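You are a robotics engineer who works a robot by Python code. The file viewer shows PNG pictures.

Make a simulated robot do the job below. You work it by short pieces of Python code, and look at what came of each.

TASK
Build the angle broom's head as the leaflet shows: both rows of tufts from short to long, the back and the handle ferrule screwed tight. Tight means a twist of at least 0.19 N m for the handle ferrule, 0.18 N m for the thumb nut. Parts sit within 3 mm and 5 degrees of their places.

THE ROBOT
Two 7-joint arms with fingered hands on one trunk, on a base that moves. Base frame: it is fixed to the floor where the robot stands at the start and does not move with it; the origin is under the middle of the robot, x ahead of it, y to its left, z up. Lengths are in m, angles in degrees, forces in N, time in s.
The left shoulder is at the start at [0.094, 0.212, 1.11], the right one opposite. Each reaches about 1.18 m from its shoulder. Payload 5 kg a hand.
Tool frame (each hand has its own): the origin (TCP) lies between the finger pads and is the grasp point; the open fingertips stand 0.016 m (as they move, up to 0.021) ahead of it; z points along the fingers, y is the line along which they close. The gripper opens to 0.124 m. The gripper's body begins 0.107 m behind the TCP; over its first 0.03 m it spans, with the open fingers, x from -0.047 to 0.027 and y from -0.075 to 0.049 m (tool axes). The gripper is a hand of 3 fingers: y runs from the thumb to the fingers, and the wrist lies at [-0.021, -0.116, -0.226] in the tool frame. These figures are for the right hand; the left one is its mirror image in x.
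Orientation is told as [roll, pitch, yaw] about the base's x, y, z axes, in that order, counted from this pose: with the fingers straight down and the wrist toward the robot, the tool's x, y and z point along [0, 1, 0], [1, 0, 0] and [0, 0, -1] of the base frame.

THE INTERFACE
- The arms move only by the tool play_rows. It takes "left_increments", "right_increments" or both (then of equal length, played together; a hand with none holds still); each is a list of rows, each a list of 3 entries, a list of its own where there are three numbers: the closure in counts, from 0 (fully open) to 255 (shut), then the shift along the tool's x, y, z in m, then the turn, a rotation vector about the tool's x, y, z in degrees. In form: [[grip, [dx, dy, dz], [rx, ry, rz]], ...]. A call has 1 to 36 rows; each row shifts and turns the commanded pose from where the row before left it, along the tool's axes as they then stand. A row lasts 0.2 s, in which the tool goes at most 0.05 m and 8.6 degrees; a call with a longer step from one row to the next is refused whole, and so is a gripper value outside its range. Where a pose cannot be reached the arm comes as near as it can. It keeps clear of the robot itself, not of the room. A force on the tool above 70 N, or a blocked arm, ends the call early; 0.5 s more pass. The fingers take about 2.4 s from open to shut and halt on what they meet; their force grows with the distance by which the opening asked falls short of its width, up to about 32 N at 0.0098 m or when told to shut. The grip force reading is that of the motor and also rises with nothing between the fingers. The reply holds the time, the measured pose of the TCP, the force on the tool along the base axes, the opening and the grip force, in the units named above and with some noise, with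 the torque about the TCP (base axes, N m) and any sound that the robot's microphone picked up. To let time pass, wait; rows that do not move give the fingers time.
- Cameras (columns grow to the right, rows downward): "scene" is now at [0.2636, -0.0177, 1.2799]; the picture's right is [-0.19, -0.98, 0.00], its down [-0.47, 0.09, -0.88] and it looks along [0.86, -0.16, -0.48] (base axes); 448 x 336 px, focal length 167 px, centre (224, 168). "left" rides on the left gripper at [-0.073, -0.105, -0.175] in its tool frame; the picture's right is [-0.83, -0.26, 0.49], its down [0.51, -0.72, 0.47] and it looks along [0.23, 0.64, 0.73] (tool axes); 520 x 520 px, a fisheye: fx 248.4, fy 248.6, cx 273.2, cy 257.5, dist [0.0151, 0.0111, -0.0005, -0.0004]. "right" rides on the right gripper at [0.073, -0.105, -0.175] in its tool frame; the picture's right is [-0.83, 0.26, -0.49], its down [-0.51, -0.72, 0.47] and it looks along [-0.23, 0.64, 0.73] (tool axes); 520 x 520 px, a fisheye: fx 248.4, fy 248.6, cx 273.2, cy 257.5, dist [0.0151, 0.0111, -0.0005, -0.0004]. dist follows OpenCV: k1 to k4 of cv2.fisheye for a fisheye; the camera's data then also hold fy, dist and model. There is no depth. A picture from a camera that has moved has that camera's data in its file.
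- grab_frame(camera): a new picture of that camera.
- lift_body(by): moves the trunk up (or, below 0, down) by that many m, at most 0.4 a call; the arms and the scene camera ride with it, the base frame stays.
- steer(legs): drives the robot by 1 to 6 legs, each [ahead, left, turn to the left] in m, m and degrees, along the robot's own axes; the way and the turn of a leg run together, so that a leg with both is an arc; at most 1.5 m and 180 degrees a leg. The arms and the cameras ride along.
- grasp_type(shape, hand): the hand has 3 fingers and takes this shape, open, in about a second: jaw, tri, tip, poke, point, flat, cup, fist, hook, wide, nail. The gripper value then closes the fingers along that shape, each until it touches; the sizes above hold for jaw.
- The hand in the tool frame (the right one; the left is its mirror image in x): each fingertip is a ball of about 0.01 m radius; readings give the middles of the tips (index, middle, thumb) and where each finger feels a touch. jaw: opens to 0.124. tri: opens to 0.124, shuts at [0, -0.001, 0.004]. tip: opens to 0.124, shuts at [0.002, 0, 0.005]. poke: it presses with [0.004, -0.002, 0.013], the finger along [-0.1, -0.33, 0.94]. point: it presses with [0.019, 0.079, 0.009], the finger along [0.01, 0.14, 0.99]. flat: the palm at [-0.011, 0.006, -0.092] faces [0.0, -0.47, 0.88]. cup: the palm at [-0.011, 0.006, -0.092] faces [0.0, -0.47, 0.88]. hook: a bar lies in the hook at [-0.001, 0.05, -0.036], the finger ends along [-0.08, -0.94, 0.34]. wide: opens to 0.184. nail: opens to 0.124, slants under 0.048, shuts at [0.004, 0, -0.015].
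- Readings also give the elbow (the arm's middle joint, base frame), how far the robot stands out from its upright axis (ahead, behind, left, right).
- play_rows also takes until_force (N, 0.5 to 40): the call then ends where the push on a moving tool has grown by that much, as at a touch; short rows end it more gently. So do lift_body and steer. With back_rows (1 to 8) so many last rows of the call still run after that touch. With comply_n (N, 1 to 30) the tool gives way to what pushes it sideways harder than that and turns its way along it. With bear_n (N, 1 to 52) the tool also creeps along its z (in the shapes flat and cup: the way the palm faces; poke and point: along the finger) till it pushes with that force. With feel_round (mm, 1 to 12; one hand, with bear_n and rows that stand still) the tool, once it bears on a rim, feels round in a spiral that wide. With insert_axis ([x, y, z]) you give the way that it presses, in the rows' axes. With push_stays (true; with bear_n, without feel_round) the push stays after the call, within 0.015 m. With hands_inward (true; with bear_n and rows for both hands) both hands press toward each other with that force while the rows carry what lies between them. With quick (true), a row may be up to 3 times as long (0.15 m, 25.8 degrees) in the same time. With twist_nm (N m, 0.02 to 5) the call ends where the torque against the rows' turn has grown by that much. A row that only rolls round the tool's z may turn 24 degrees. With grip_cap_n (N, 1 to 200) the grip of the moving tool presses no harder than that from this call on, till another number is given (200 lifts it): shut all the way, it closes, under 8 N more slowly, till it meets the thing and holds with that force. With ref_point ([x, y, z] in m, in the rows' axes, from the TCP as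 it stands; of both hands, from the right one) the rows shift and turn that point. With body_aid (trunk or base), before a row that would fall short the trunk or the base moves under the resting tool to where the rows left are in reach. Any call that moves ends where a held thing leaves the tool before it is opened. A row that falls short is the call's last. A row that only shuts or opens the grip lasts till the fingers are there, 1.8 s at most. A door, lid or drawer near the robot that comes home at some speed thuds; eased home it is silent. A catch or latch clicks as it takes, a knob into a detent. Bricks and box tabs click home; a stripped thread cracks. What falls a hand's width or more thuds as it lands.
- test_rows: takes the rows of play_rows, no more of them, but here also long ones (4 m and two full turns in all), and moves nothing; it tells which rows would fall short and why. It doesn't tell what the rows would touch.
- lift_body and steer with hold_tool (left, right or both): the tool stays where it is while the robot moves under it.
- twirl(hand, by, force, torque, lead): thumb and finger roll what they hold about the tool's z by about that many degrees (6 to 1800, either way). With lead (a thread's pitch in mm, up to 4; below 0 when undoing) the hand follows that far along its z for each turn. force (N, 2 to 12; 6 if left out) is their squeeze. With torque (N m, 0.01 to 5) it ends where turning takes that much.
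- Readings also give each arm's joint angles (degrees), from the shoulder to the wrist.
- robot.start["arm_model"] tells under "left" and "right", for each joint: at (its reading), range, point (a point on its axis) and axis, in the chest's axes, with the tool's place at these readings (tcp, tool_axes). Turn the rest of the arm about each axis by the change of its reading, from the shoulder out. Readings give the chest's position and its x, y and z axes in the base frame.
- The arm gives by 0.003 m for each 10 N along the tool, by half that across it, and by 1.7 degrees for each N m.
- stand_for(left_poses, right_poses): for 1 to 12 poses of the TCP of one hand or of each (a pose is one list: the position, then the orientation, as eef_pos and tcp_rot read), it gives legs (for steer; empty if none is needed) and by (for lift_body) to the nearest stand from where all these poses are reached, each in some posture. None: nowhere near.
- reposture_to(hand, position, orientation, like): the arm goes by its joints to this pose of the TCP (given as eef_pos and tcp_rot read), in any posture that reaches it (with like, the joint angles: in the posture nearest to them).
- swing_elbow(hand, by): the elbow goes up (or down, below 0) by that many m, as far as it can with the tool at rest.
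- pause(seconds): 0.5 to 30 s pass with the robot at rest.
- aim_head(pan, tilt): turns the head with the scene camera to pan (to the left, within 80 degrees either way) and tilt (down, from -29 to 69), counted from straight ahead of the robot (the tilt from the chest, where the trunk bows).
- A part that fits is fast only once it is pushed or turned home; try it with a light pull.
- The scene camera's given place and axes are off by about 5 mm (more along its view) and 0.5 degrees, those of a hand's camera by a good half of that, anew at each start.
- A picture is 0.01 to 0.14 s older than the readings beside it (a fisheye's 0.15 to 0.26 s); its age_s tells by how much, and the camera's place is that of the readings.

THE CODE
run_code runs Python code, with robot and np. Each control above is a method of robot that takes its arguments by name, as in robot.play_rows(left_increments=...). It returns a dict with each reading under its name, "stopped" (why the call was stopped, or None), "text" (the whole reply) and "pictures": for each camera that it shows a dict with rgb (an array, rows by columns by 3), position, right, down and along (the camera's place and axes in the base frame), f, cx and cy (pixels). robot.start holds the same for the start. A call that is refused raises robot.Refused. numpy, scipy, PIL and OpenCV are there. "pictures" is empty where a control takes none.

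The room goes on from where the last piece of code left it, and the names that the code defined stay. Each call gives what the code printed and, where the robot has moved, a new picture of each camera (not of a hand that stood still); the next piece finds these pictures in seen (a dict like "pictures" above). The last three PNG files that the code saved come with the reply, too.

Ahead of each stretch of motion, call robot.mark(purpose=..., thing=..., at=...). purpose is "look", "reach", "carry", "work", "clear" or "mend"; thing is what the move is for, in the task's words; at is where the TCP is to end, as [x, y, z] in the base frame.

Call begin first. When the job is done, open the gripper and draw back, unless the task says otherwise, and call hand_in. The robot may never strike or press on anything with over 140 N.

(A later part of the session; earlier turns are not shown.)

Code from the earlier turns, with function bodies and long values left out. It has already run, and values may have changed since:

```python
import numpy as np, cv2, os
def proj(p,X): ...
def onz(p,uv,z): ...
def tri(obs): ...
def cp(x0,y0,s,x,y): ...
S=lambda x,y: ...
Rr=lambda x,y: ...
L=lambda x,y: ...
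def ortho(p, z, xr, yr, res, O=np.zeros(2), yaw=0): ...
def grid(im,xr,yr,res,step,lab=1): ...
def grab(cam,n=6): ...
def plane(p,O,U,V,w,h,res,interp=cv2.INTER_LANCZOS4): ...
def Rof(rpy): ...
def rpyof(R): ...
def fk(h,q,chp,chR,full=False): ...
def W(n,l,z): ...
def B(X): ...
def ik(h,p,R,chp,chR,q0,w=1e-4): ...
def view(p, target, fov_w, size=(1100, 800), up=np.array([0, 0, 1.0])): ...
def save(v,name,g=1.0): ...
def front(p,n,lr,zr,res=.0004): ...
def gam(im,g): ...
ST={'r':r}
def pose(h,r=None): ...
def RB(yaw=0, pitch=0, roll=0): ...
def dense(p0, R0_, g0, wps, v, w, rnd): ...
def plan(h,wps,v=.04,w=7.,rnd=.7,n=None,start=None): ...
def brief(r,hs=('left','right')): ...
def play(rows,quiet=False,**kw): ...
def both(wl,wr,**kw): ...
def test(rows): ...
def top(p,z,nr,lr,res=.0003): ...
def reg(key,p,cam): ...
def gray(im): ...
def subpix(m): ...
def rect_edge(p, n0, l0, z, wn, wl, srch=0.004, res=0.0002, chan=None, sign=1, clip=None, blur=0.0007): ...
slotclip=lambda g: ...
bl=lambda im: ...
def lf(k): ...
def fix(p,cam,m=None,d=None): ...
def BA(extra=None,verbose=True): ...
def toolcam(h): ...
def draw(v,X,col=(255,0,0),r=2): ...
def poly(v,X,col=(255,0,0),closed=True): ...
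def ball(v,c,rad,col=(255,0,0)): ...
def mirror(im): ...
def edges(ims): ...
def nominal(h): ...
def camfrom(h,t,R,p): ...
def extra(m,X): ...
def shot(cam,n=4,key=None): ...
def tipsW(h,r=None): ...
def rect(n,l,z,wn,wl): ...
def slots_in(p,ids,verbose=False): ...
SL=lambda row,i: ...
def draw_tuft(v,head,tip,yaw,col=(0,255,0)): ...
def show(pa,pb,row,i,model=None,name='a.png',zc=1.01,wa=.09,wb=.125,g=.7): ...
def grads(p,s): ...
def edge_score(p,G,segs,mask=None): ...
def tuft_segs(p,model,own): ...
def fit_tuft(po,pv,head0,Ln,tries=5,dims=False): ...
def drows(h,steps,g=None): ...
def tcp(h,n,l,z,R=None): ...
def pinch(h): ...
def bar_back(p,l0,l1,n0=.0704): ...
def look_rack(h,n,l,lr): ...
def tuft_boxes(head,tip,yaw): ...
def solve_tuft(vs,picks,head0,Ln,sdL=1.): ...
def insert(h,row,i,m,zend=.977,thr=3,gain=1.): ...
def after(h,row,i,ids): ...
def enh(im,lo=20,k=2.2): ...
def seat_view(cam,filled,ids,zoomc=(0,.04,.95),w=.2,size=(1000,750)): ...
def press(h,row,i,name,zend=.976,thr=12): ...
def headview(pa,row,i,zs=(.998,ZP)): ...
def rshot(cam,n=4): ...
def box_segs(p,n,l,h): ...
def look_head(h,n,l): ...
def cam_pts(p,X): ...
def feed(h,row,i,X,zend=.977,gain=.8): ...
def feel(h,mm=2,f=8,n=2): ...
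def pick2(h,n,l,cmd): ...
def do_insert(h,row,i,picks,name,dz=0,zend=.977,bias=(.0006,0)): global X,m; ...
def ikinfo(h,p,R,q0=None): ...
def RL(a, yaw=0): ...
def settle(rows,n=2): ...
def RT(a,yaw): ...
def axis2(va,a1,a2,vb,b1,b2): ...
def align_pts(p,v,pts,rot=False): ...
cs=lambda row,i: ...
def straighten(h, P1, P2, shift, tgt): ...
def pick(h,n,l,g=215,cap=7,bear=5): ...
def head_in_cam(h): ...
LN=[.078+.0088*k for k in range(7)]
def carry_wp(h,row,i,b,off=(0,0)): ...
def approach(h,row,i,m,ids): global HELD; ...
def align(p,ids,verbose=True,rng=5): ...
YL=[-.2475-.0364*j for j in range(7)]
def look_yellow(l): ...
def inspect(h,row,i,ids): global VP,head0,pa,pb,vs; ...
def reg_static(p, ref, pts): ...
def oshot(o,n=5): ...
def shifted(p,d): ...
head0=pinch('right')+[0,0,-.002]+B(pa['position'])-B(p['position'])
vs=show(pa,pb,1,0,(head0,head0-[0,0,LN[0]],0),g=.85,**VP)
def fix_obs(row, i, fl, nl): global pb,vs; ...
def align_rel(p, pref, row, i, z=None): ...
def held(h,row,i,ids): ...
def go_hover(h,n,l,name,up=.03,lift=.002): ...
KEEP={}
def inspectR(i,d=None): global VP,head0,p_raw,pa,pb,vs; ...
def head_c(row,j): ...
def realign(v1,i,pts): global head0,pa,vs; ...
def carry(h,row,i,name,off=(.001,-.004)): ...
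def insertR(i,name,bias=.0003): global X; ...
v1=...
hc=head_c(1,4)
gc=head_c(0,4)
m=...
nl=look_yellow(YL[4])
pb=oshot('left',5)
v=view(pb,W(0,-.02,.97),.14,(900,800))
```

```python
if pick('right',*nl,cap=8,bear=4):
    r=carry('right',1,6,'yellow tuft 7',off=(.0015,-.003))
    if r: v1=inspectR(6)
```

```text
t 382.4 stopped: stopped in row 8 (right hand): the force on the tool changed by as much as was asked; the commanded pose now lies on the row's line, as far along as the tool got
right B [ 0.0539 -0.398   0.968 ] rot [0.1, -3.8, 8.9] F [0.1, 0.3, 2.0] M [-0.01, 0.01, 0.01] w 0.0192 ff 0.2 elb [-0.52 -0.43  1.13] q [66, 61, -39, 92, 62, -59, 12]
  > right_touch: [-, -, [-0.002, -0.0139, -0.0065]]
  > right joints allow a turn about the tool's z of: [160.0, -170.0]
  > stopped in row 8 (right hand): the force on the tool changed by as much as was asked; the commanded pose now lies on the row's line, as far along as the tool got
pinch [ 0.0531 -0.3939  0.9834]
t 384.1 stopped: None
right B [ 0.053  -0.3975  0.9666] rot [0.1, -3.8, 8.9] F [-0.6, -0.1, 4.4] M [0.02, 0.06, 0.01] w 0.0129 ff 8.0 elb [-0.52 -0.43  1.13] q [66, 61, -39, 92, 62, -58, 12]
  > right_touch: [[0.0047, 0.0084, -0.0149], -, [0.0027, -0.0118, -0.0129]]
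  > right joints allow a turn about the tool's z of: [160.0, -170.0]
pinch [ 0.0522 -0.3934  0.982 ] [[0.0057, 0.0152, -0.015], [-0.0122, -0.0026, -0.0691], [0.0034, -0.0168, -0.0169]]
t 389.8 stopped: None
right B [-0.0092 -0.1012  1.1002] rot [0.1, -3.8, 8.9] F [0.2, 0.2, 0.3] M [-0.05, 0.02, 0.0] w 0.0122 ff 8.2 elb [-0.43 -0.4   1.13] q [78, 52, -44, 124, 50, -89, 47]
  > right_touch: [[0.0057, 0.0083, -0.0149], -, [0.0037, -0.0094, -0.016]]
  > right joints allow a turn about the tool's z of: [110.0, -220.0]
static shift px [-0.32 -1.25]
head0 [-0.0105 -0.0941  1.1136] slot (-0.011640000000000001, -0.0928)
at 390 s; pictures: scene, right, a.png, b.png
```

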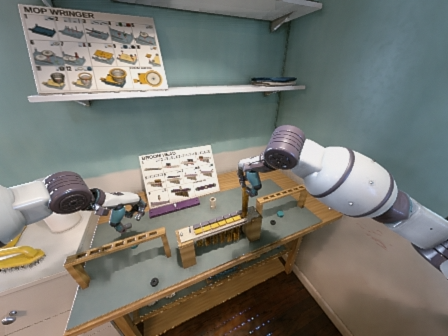

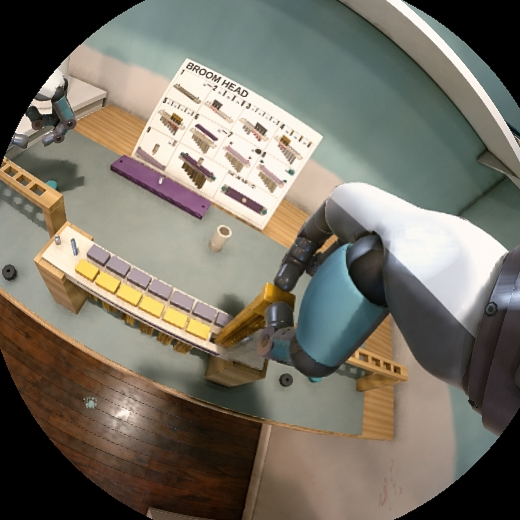

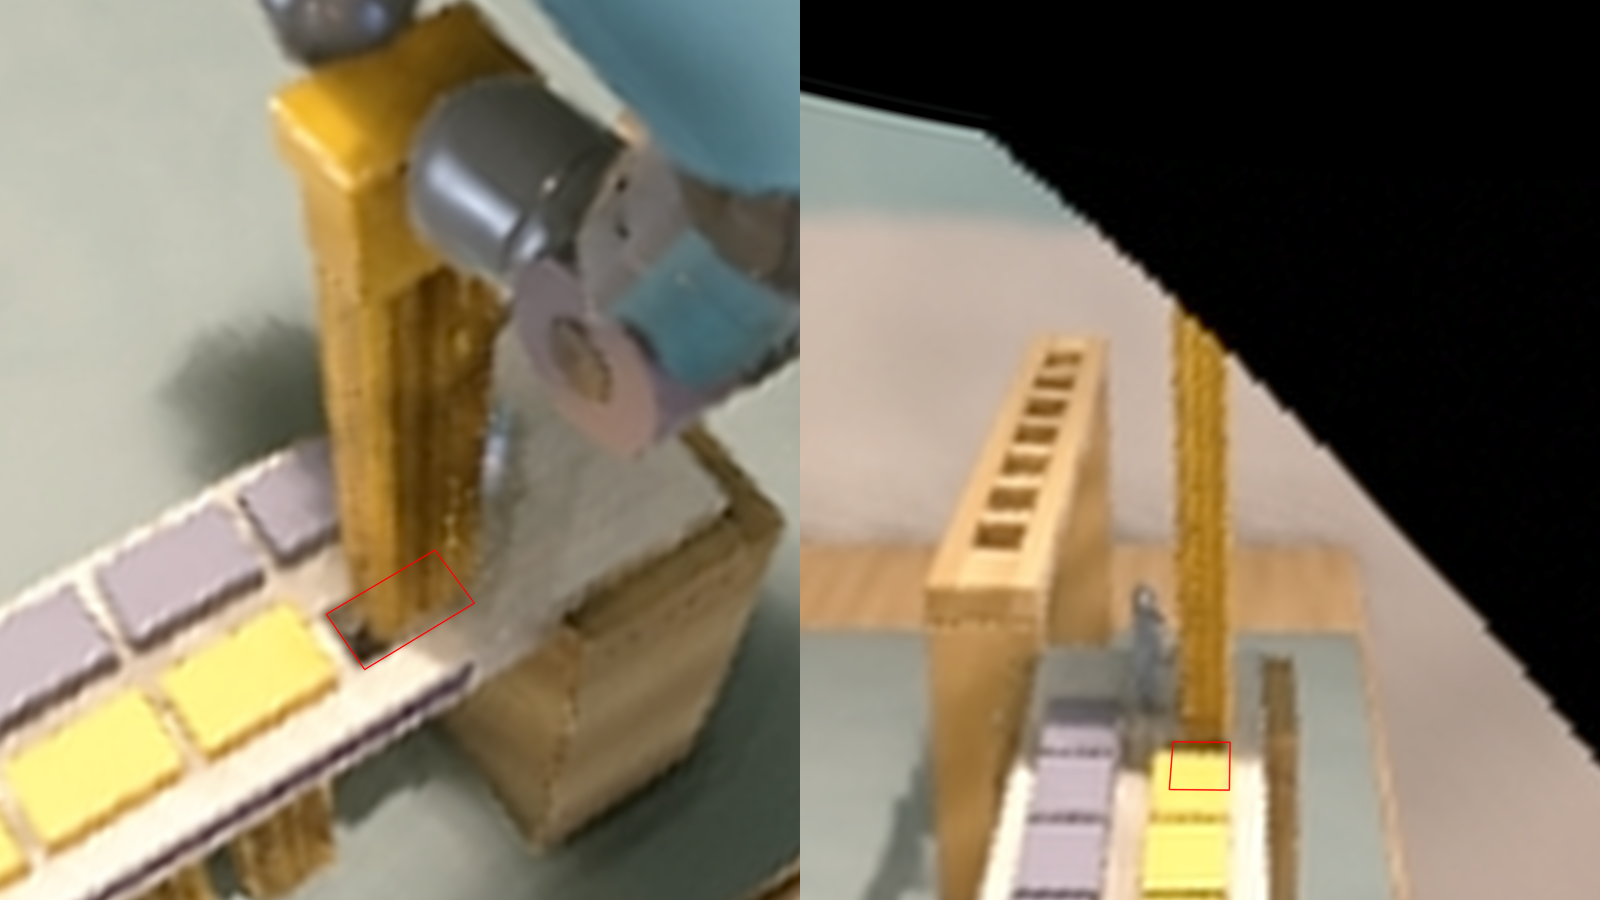

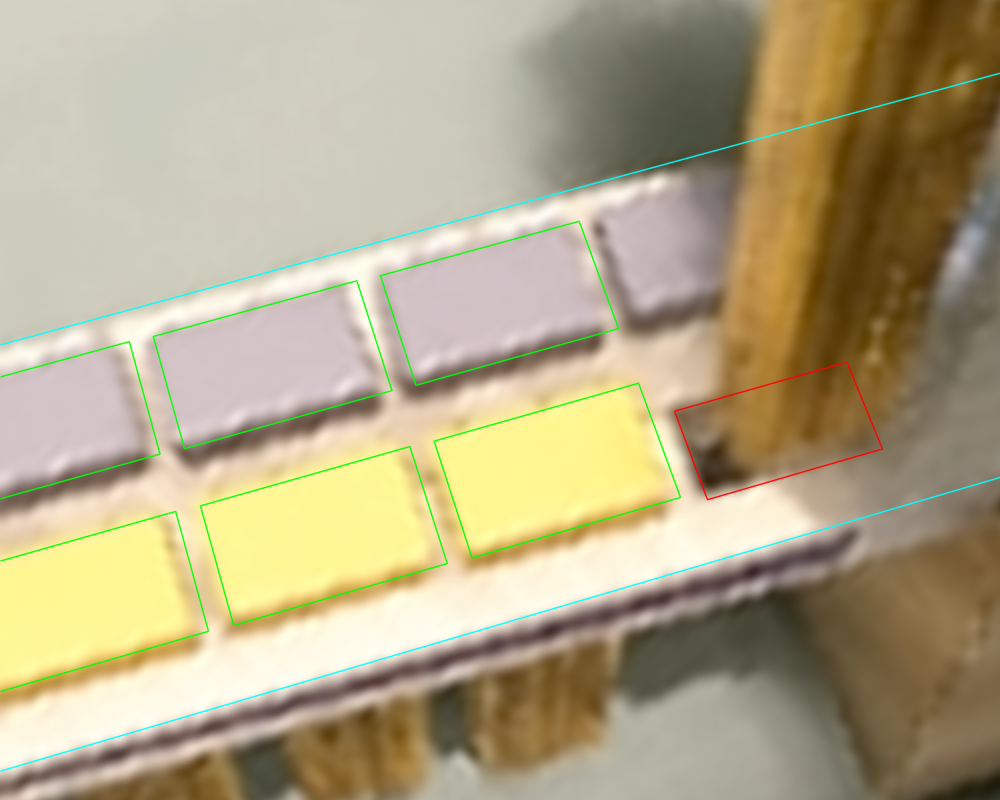

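```python
hc=head_c(1,5); gc=head_c(0,5)
realign(v1,6,[(hc['FL'],(430,435)),(hc['FR'],(631,378)),(hc['NL'],(465,548)),(hc['NR'],(671,489)),(gc['FL'],(378,272)),(gc['NL'],(412,377))])
m=solve_tuft(vs,[('h0FL',(269,101)),('h0FR',(466,2)),('h0NL',(350,189)),('bvFL',(350,590)),('bvFL',(326,380)),('bvNR',(496,380)),('bvNR',(477,565)),('b1NL',(383,640)),('bvFL',(1178,710)),('bvNL',(1228,710)),('bvFL',(1173,400)),('bvNL',(1230,400))],head0,LN[6])
if np.abs(m[1][:2]-SL(1,6)).max()<.008: print(insertR(6,'yellow tuft 7',bias=0.0006))
```

```text
each [[0.9, 0.2], [0.9, 0.7], [1.5, 0.4], [1.4, 0.7], [0.5, 0.1], [1.2, 0.1]]
shift [1.1 0.4]
total [ 1.6 -2.6  0. ] head0 [-0.0116 -0.0945  1.1136]
res [ 0.2 -0.6  0.2 -0.1 -0.5  0.4  0.7  1.3 -1.7 -1.1 -0.3 -1.4  1.6  0.1  1.2 -0.5 -0.2 -0.2 -0.7 -0.5 -0.1]
head [ -11.8  -95.  1113. ] tip [-13.5 -95.3 981.7] yaw -0.2 len 131.3
turn [ 0.1 -0.7 -0.1] move [ 0.4  2.2 -5. ]
t 390.7 stopped: None
right B [-0.0098 -0.1003  1.0945] rot [-0.1, -4.8, 8.9] F [-0.1, -0.8, -1.0] M [-0.01, -0.01, -0.01] w 0.0122 ff 7.8 elb [-0.43 -0.4   1.13] q [77, 52, -45, 125, 48, -88, 47]
  > right_touch: [[0.0051, 0.0077, -0.0138], -, [0.0046, -0.0093, -0.0163]]
  > right joints allow a turn about the tool's z of: [110.0, -220.0]
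rel [-0.5 -4.1] 0.91
head,tip minus slot [[1.1, 0.2, 135.1], [1.6, -0.7, 3.8]]
t 396.6 stopped: stopped in row 27 (right hand): the force on the tool changed by as much as was asked; the commanded pose now lies on the row's line, as far along as the tool got
right B [-0.0092 -0.0975  0.9857] rot [-0.1, -4.8, 8.9] F [0.4, -0.1, 2.0] M [0.04, 0.0, 0.02] w 0.0125 ff 8.1 elb [-0.46 -0.4   1.09] q [68, 52, -48, 124, 39, -79, 48]
  > right_touch: [[0.0053, 0.0078, -0.0144], -, [0.0034, -0.0086, -0.0159]]
  > right joints allow a turn about the tool's z of: [110.0, -220.0]
  > stopped in row 27 (right hand): the force on the tool changed by as much as was asked; the commanded pose now lies on the row's line, as far along as the tool got
pinch [-0.0102 -0.0934  1.001 ]
t 397.4 stopped: None
right B [-0.009  -0.0976  0.9854] rot [0.0, -4.8, 8.9] F [0.1, -2.4, 4.8] M [0.05, 0.04, -0.04] w 0.0118 ff 13.6 elb [-0.46 -0.39  1.08] q [68, 52, -48, 124, 39, -79, 48]
  > right_touch: [[0.0047, 0.0077, -0.0134], -, [0.0022, -0.0092, -0.0133]]
  > right joints allow a turn about the tool's z of: [50.0, -220.0]
pinch [-0.01   -0.0935  1.0007]
t 405.7 stopped: stopped in row 2 (right hand): it sank and bears again, or is held from two sides; the commanded pose is now the measured one
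right B [-0.0077 -0.1021  0.9753] rot [0.3, -7.8, 9.7] F [-1.3, 0.0, 0.9] M [0.01, 0.0, 0.03] w 0.0118 ff 14.1 elb [-0.48 -0.4   1.08] q [64, 54, -47, 124, 36, -74, 48]
  > right_touch: [[0.0053, 0.0086, -0.0133], -, [0.0041, -0.0088, -0.0162]]
  > right joints allow a turn about the tool's z of: [110.0, -220.0]
  > the right tool went since the first touch: [0.0032, -0.0034, -0.0103]
  > stopped in row 2 (right hand): it sank and bears again, or is held from two sides; the commanded pose is now the measured one
pinch [-0.0096 -0.0981  0.9906]
static shift px [-0.41 -1.42]
True
at 406 s; pictures: scene, right, a.png
```

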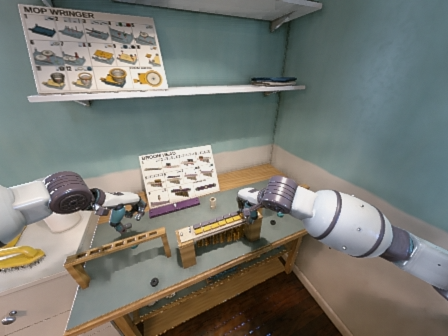

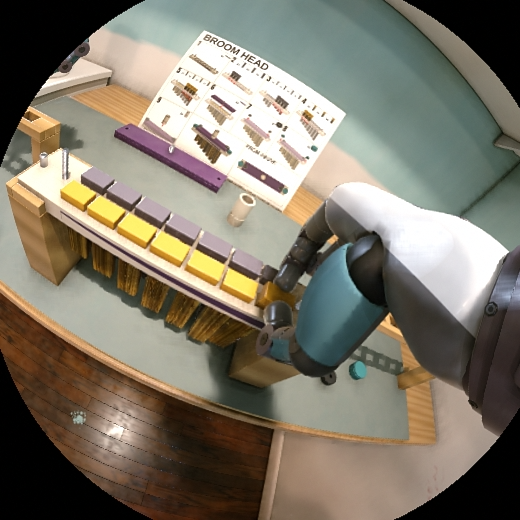

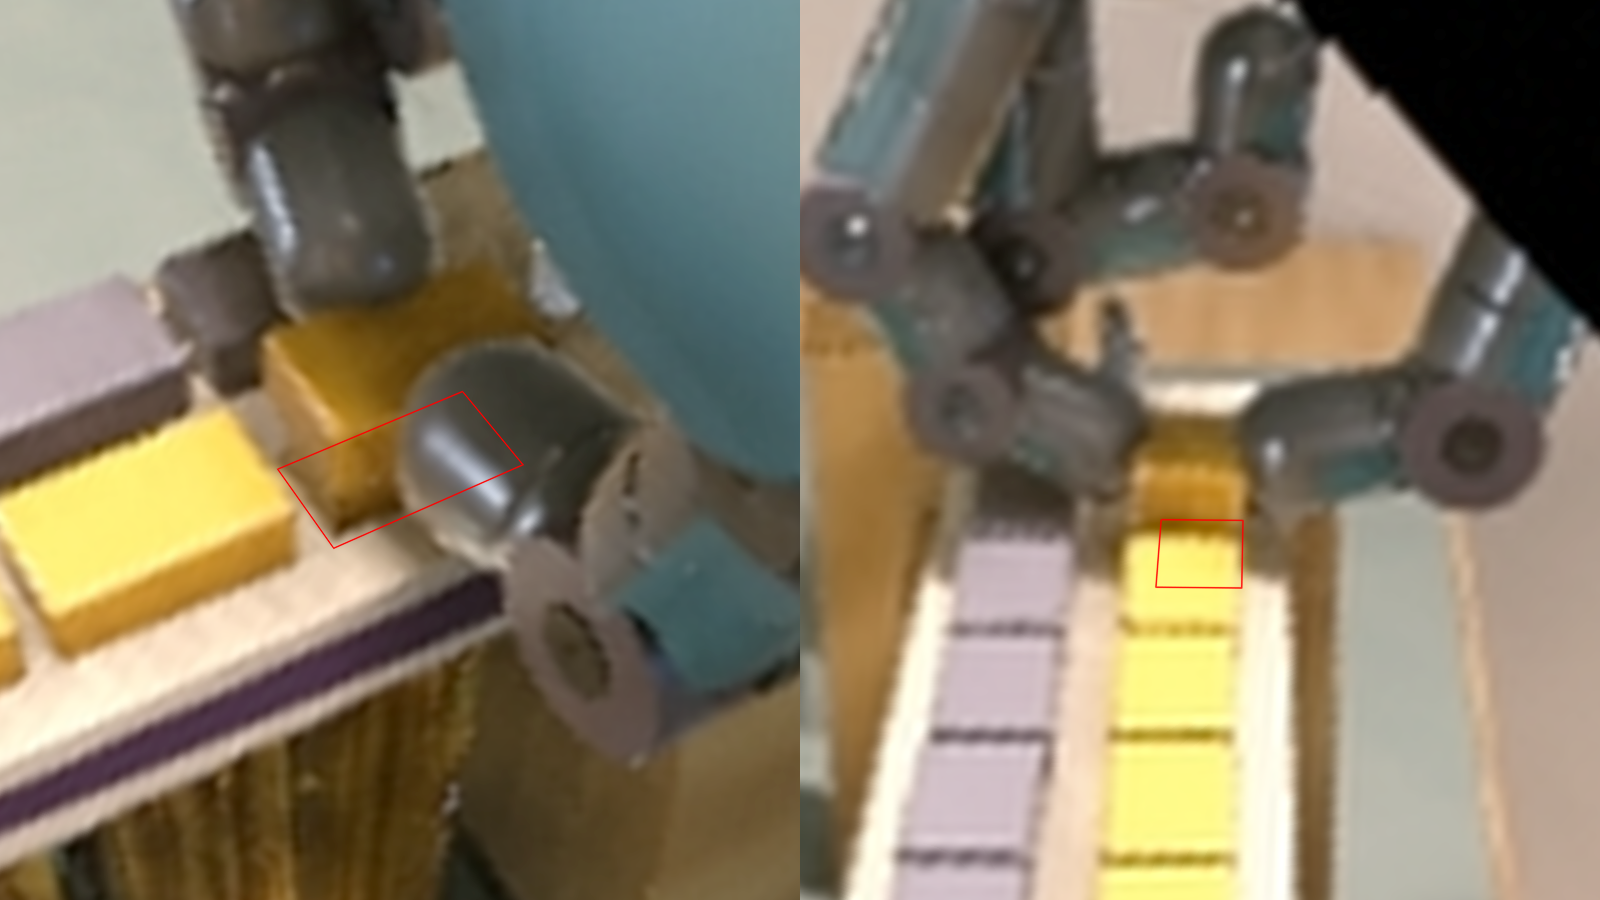

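```python
KEEP['r_7in']=rshot('right',12); KEEP['l_obs']=shot('left',12); KEEP['s_7in']=shot('scene',12)
print(list(KEEP))
a=[view(KEEP[k],W(.32,.14,.845),.36,(1400,480))['rgb'] for k in ['r_7in','r_y4']]
save(np.vstack(a),'a.png',.8)
save(KEEP['l_obs']['rgb'],'b.png')
a=view(KEEP['r_7in'],W(.44,.06,.96),.50,(1500,1100)); save(a,'c.png',1.0)
```

```text
['r_y2', 's_y2', 'l_y2', 'r_y3', 'r_y4', 'r_y5', 'r_y6', 'r_y7', 's_y7', 'r_7in', 'l_obs', 's_7in']
at 406 s; pictures: a.png, b.png, c.png
```

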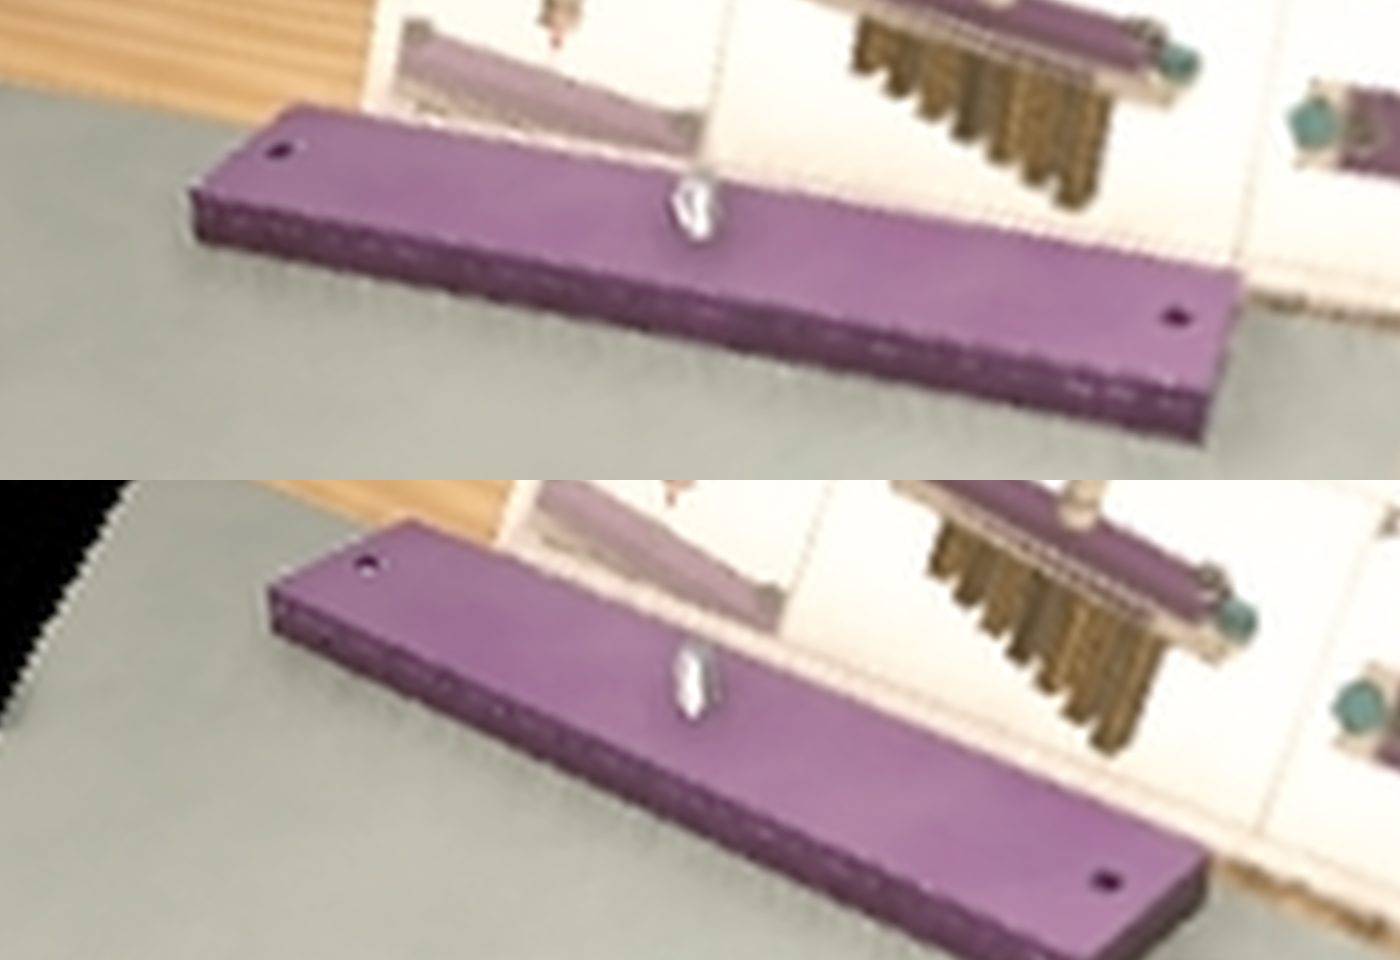

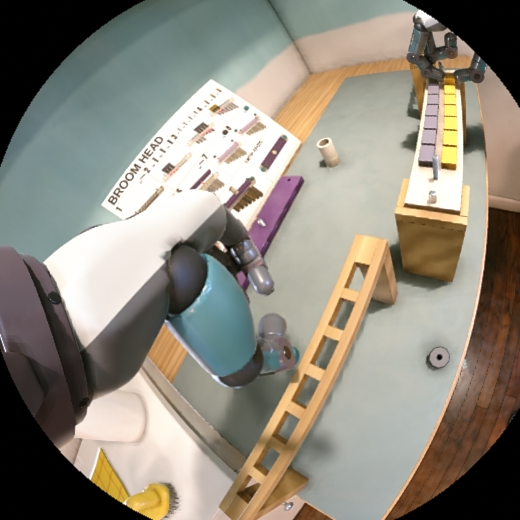

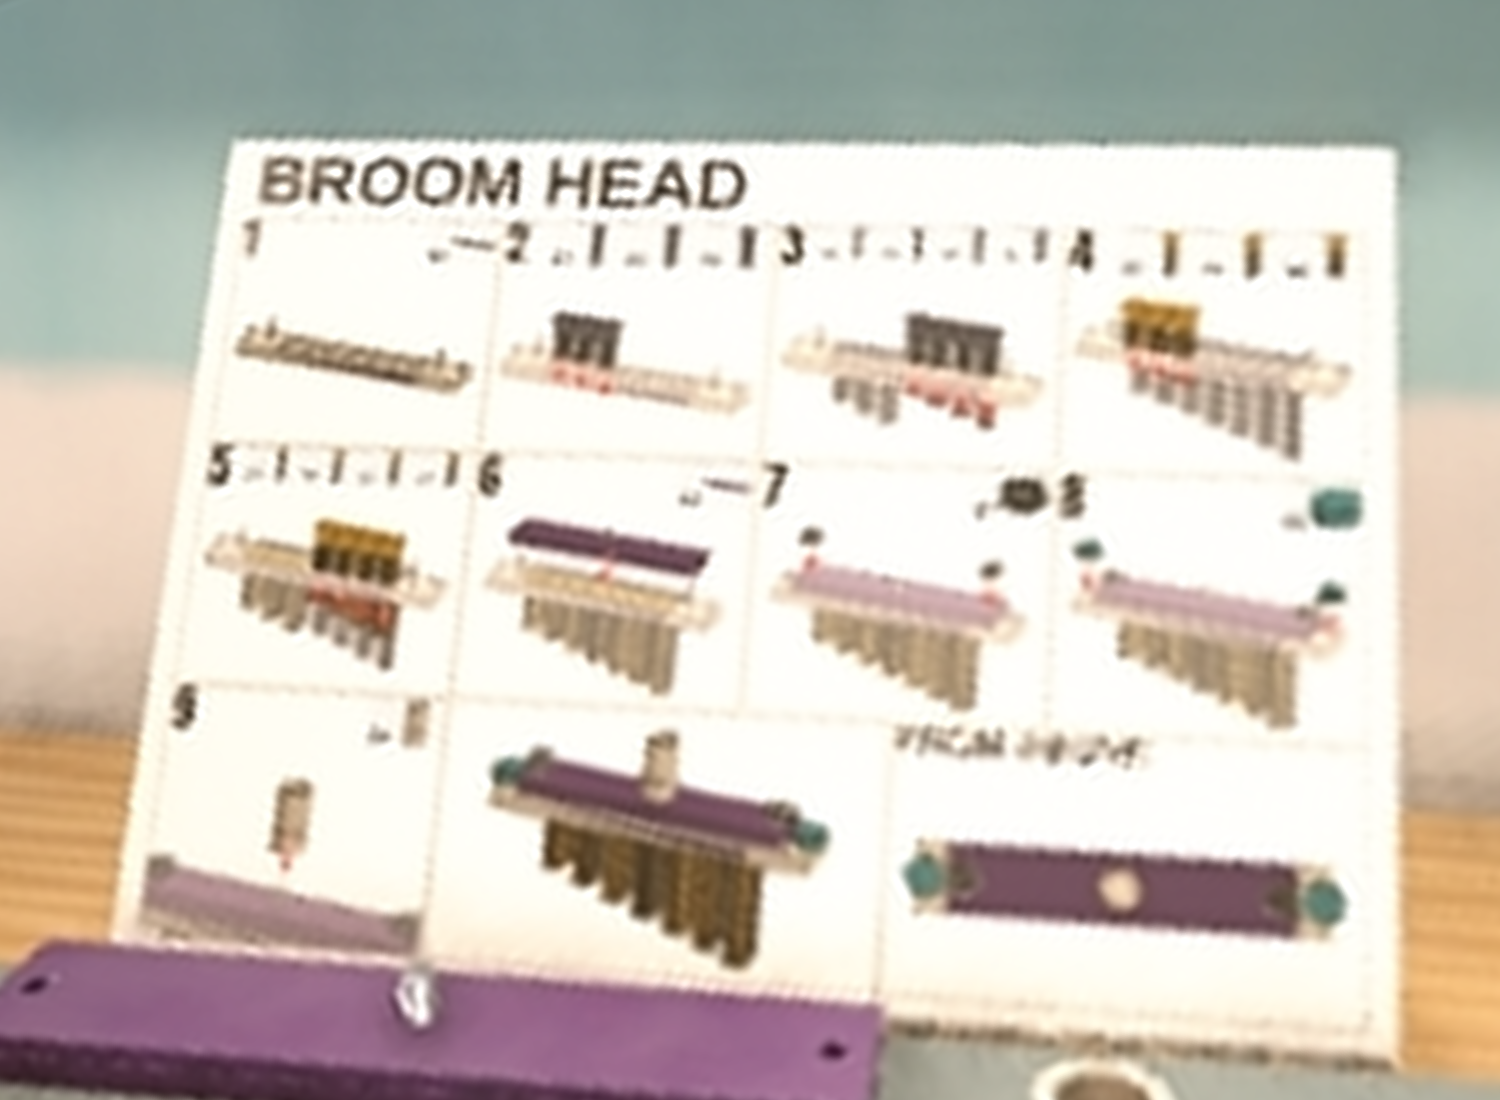

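```python
VB={k:view(KEEP[k],W(.32,.14,.845),.36,(1400,480)) for k in ['r_7in','r_y4','s_7in']}
VB['l_obs']=view(KEEP['l_obs'],W(.32,.09,.845),.24,(1000,700))
save(VB['l_obs'],'a.png',.8); save(VB['s_7in'],'b.png',.8)
for k in KEEP: print(k,B(KEEP[k]['position']))
```

```text
r_y2 [-0.062  -0.2431  1.15  ]
s_y2 [-0.4364  0.169   1.4749]
l_y2 [-0.0203  0.3212  1.1737]
r_y3 [-0.0628 -0.3952  1.1497]
r_y4 [-0.0635 -0.1768  1.151 ]
r_y5 [-0.0574 -0.2817  1.1518]
r_y6 [-0.0609 -0.212   1.1501]
r_y7 [-0.0622 -0.3176  1.1495]
s_y7 [-0.4362  0.169   1.4739]
r_7in [-0.1342 -0.0251  1.1327]
l_obs [-0.0202  0.3209  1.1723]
s_7in [-0.4362  0.1692  1.4743]
at 406 s; pictures: a.png, b.png
```

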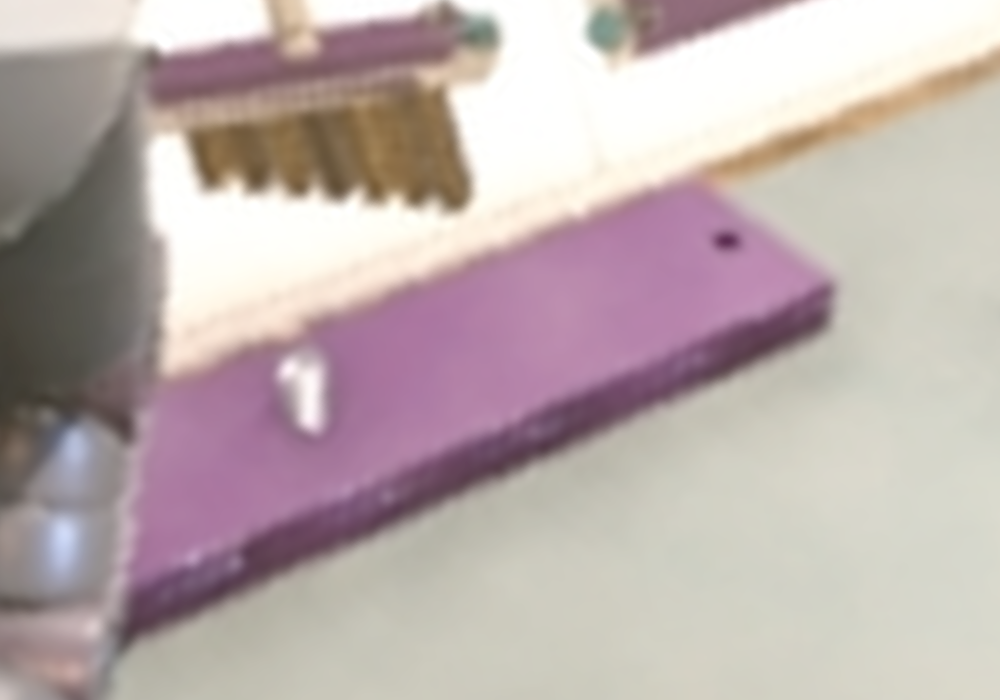

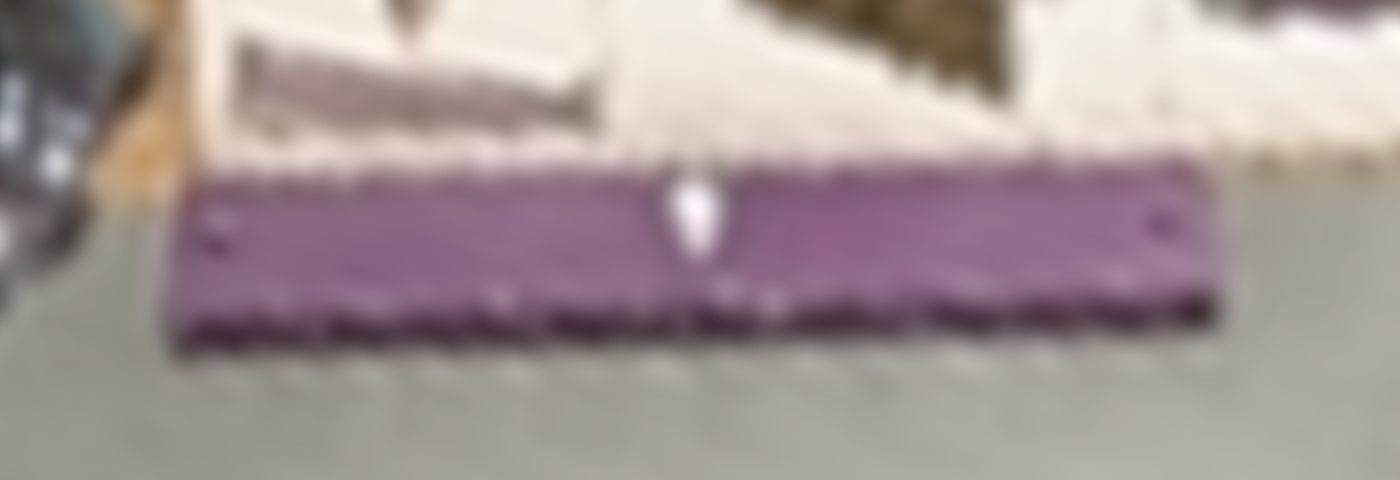

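```python
def T3(name,obs):
    X_,e=tri(obs); print(name,(B(X_)*1000).round(1),e); return B(X_)
a,b_,c,d=VB['r_7in'],VB['r_y4'],VB['l_obs'],VB['s_7in']
hR=T3('right hole',[(a,(1176,317)),(b_,(1106,401)),(c,(726,240))])
hL=T3('left hole',[(a,(280,150)),(b_,(366,83)),(d,(213,240))])
T3('FR',[(a,(1243,270)),(b_,(1213,374)),(c,(700,175))])
T3('NR top',[(a,(1207,390)),(c,(835,283))])
T3('NR bot',[(a,(1203,444)),(c,(829,324))])
T3('stud top',[(a,(693,177)),(b_,(692,168)),(c,(302,355))])
T3('stud base',[(a,(700,236)),(b_,(694,234)),(c,(314,425))])
for nm,uv in [('hL',(280,150)),('hR',(1176,317)),('NL',(192,190)),('FL',(298,102)),('FR',(1243,270)),('NR',(1207,390))]: print(nm,(B(onz(a,uv,hR[2]))*1000).round(1))
ims=[]
VN={}
for k in ['r_y3','r_y7','r_y4','r_7in']:
    VN[k]=view(KEEP[k],W(.012,-.30,.84),.16,(800,450)); ims.append(gam(VN[k]['rgb'],.8))
save(np.vstack([np.hstack(ims[:2]),np.hstack(ims[2:])]),'a.png')
ims=[];VF={}
for k in ['r_7in','r_y4','r_y7','l_obs']:
    VF[k]=view(KEEP[k],W(.245,-.046,.86),.09,(400,500)); ims.append(gam(VF[k]['rgb'],1.2))
save(np.hstack(ims),'b.png')
```

```text
right hole [320.9  19.6 848.2] [[-4.4, -2.8], [3.8, 1.7], [1.8, 1.1]]
left hole [321.3 264.1 848.1] [[-4.9, -1.1], [2.7, 1.5], [2.1, -0.4]]
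FR [347.6   7.  848. ] [[-2.6, -0.2], [3.3, -2.1], [1.5, 2.2]]
NR top [294.1   6.9 846.4] [[-0.3, 0.5], [-0.0, -0.5]]
NR bot [295.3   5.9 831.3] [[1.2, -2.3], [0.2, 2.3]]
stud top [320.9 142.5 864.6] [[-1.0, -6.8], [2.7, 1.5], [2.1, 6.5]]
stud base [320.1 141.1 846. ] [[-4.0, -0.4], [2.8, 1.0], [1.4, -0.8]]
hL [320.9 262.4 848.2]
hR [320.   18.4 848.2]
NL [293.3 273.2 848.2]
FL [348.  271.8 848.2]
FR [347.3   6.3 848.2]
NR [291.6   6.7 848.2]
at 406 s; pictures: a.png, b.png
```

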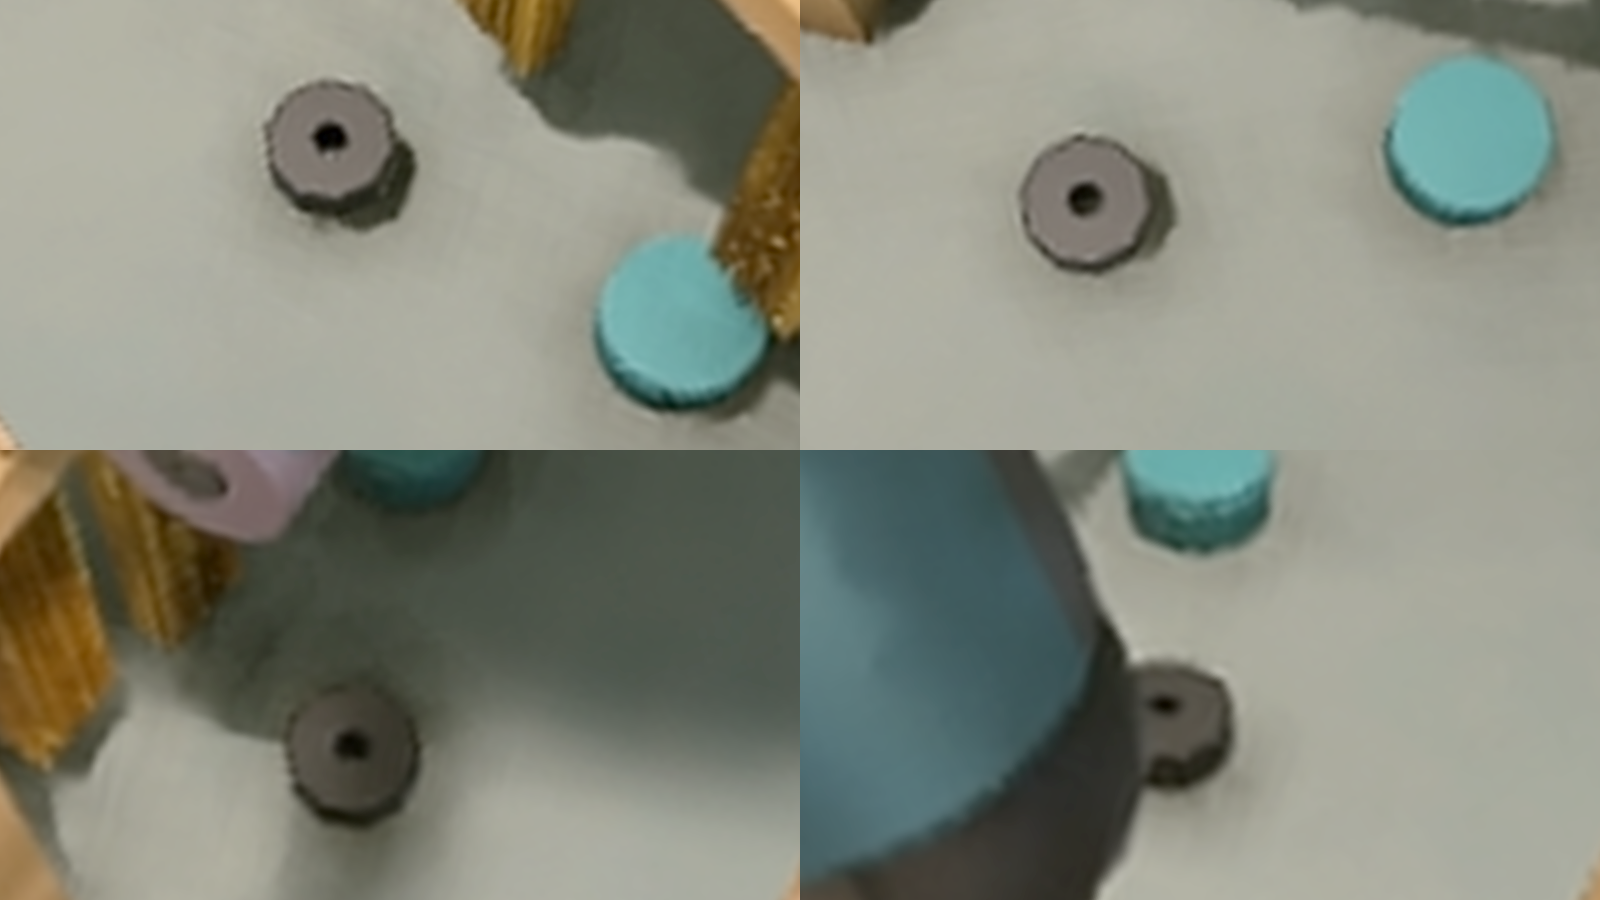

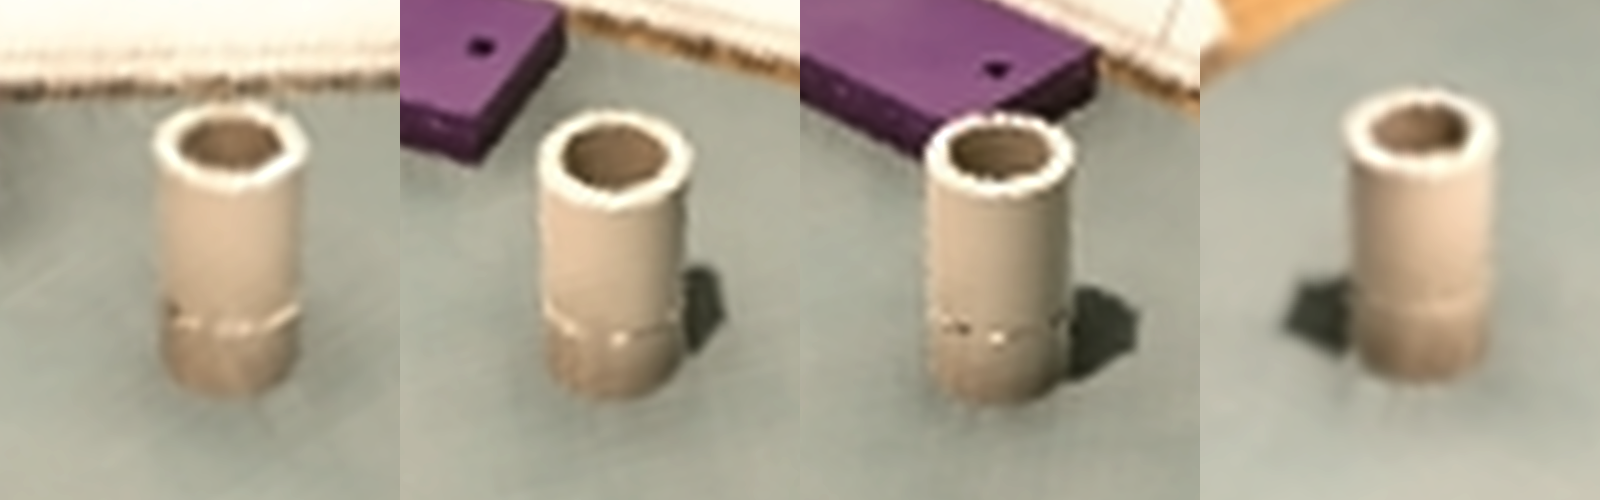

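```python
NUT_R=T3('right nut',[(VN['r_y3'],(330,137)),(VN['r_y7'],(285,199)),(VN['r_y4'],(351,296)),(VN['r_7in'],(364,255))])
CAP_R=T3('right cap',[(VN['r_y3'],(684,312)),(VN['r_y7'],(672,132))])
FER=T3('ferrule top',[(VF['r_7in'],(231,145)),(VF['r_y4'],(215,159)),(VF['r_y7'],(201,154)),(VF['l_obs'],(221,130))])
T3('ferrule base',[(VF['r_7in'],(231,353)),(VF['r_y4'],(213,354)),(VF['r_y7'],(198,366)),(VF['l_obs'],(220,338))])
def circ(v,c,r,col=(255,0,0)):
    t=np.linspace(0,2*np.pi,48); poly(v,[W(c[0]+r*np.cos(a),c[1]+r*np.sin(a),c[2]) for a in t],col)
ims=[]
for k in ['r_y3','r_y7','r_y5','r_7in']:
    v=view(KEEP[k],W(.012,-.305,.84),.16,(800,450)); v['rgb']=gam(v['rgb'],.8)
    for c,r_ in [(NUT_R,.0125),(CAP_R,.0165)]:
        circ(v,c,r_); circ(v,(c[0],c[1],.8315),r_,(0,255,0))
    ims.append(v['rgb'])
save(np.vstack([np.hstack(ims[:2]),np.hstack(ims[2:])]),'a.png')
ims=[];VL={}
for k,X_ in [('l_obs',(-.044,.27,.84)),('r_7in',(-.044,.27,.84)),('s_7in',(-.044,.27,.84))]:
    VL[k]=view(KEEP[k],W(*X_),.07,(450,450)); ims.append(gam(VL[k]['rgb'],.7))
save(np.hstack(ims),'b.png')
```

```text
right nut [   9.5 -278.9  850.4] [[-5.9, -2.2], [6.2, 0.9], [1.9, -1.8], [-4.8, 1.7]]
right cap [  43.4 -349.1  841.8] [[-1.5, 1.3], [0.5, -1.9]]
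ferrule top [241.5 -51.1 890.1] [[-6.7, 0.3], [0.4, 0.4], [5.8, -2.2], [5.5, 1.5]]
ferrule base [241.  -51.2 833.1] [[-7.5, 1.0], [0.9, -0.1], [7.4, -4.0], [7.3, 2.9]]
at 406 s; pictures: a.png, b.png
```

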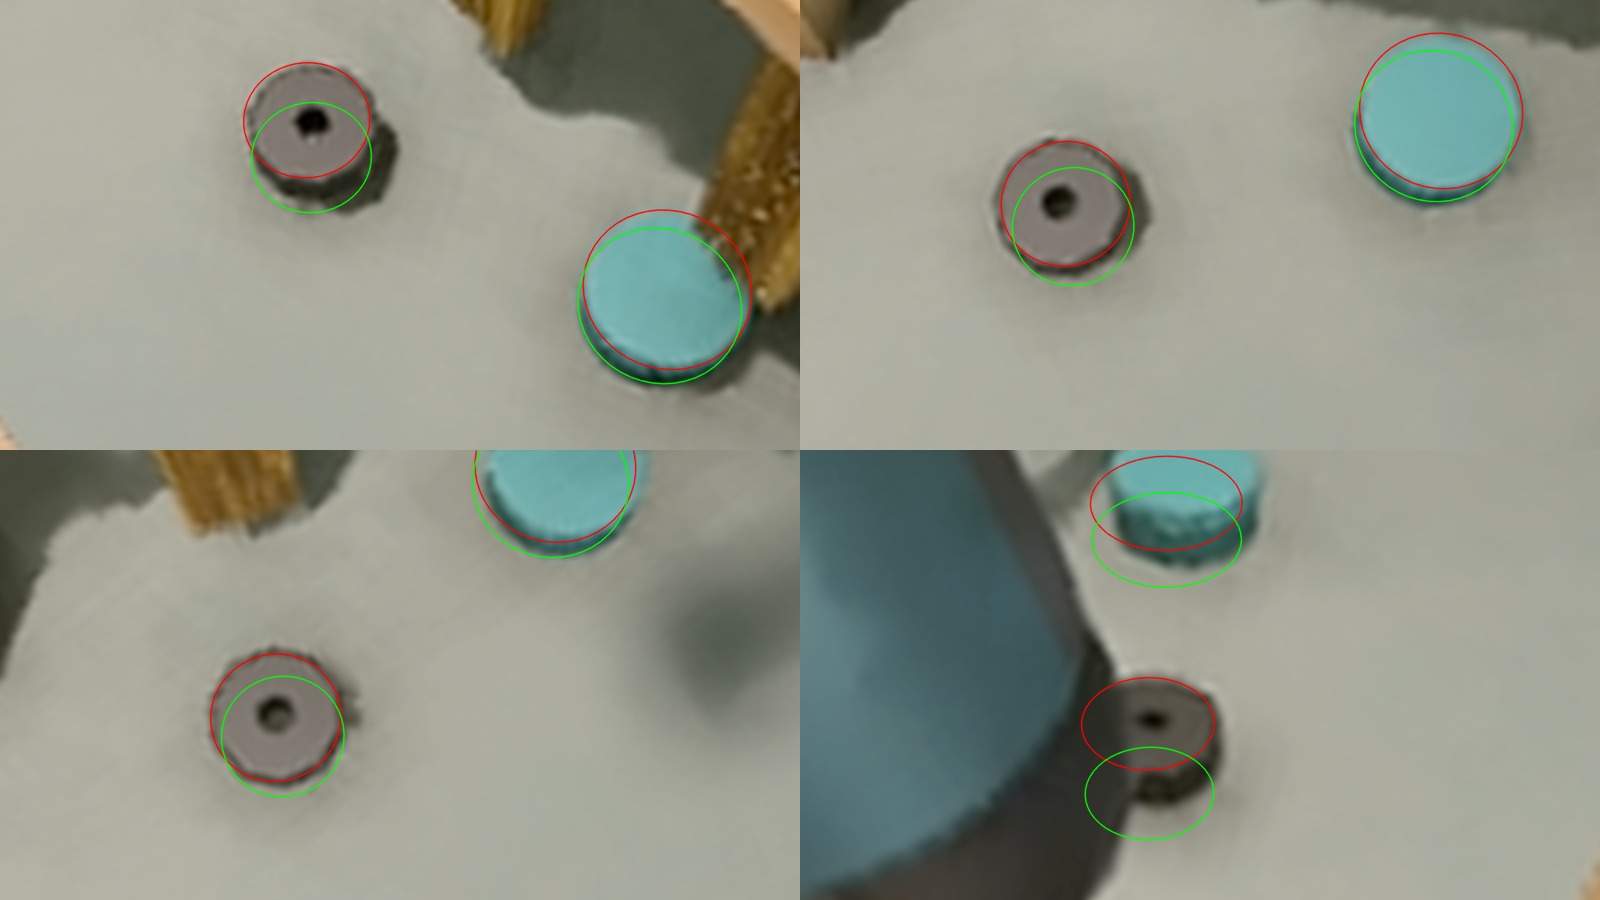

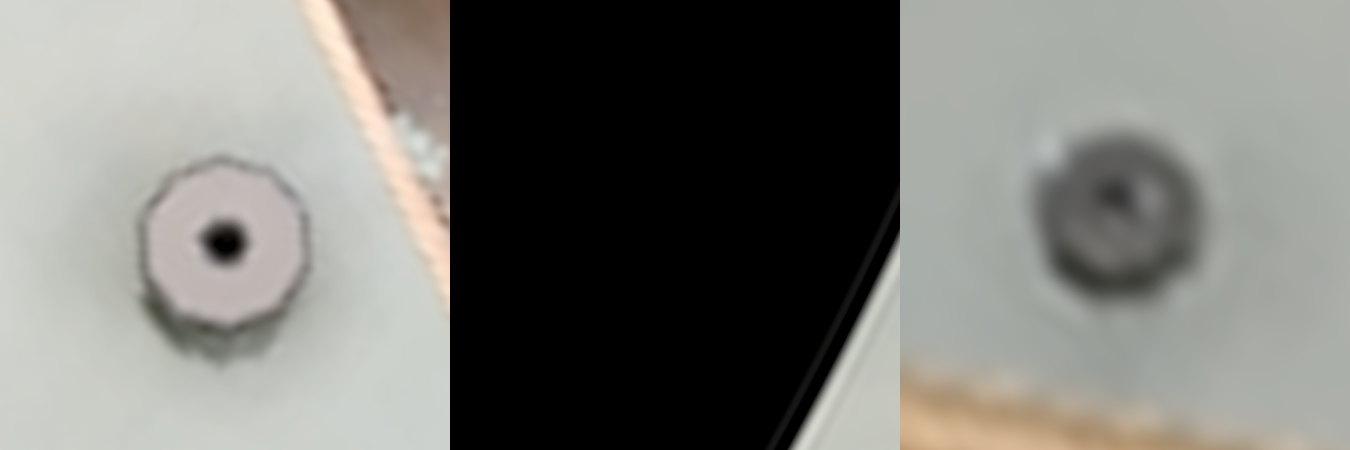

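```python
print(ST['r']['left_joint angles'],B(np.array(ST['r']['left_elbow'])))
R0=RB(0)
q=ikinfo('left',W(.32,.142,.90),R0); q=ikinfo('left',W(.32,.142,.849),R0,q); q=ikinfo('left',W(.16,.07,1.05),R0,q); q=ikinfo('left',W(.002,.0,1.03),R0,q)
rowsL=plan('left',[(W(.2,.235,.985),RB(-22),100,.04),(W(.305,.155,.93),R0,85,.04),(W(.318,.142,.885),R0,85,.02)],rnd=.7)
print(len(rowsL)); test({'left':rowsL})
q=ikinfo('right',W(.095,-.26,1.0),RB(60))
for j in robot.start['arm_model']['right']['joints'] if isinstance(robot.start['arm_model']['right'],dict) and 'joints' in robot.start['arm_model']['right'] else []: print(j['range'])
```

```text
[109.1, 63.3, -94.5, 113.7, 69.3, -49.9, 27.8] [-0.1987  0.7737  1.2726]
[ 96.  26. -83.  70.  43. -66.  64.] 0.0 [-0.07  0.51  1.17]
[ 90.  25. -77.  67.  37. -65.  62.] 0.0 [-0.08  0.5   1.12]
[110.  29. -89.  97.  51. -85.  83.] 0.0 [-0.06  0.52  1.27]
[ 118.   20. -100.  111.   56.  -90.  106.] 0.0 [-0.05  0.45  1.33]
14
every row is in reach
left fingertips at the last pose, as now bent (base frame): [[1.088, -0.163, 0.897], [1.064, -0.145, 0.94], [1.047, -0.161, 0.9]]
[ 88.  45. -53.  68. 101. -86. -67.] 0.0 [-0.36 -0.37  1.16]
at 406 s; pictures: scene
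```

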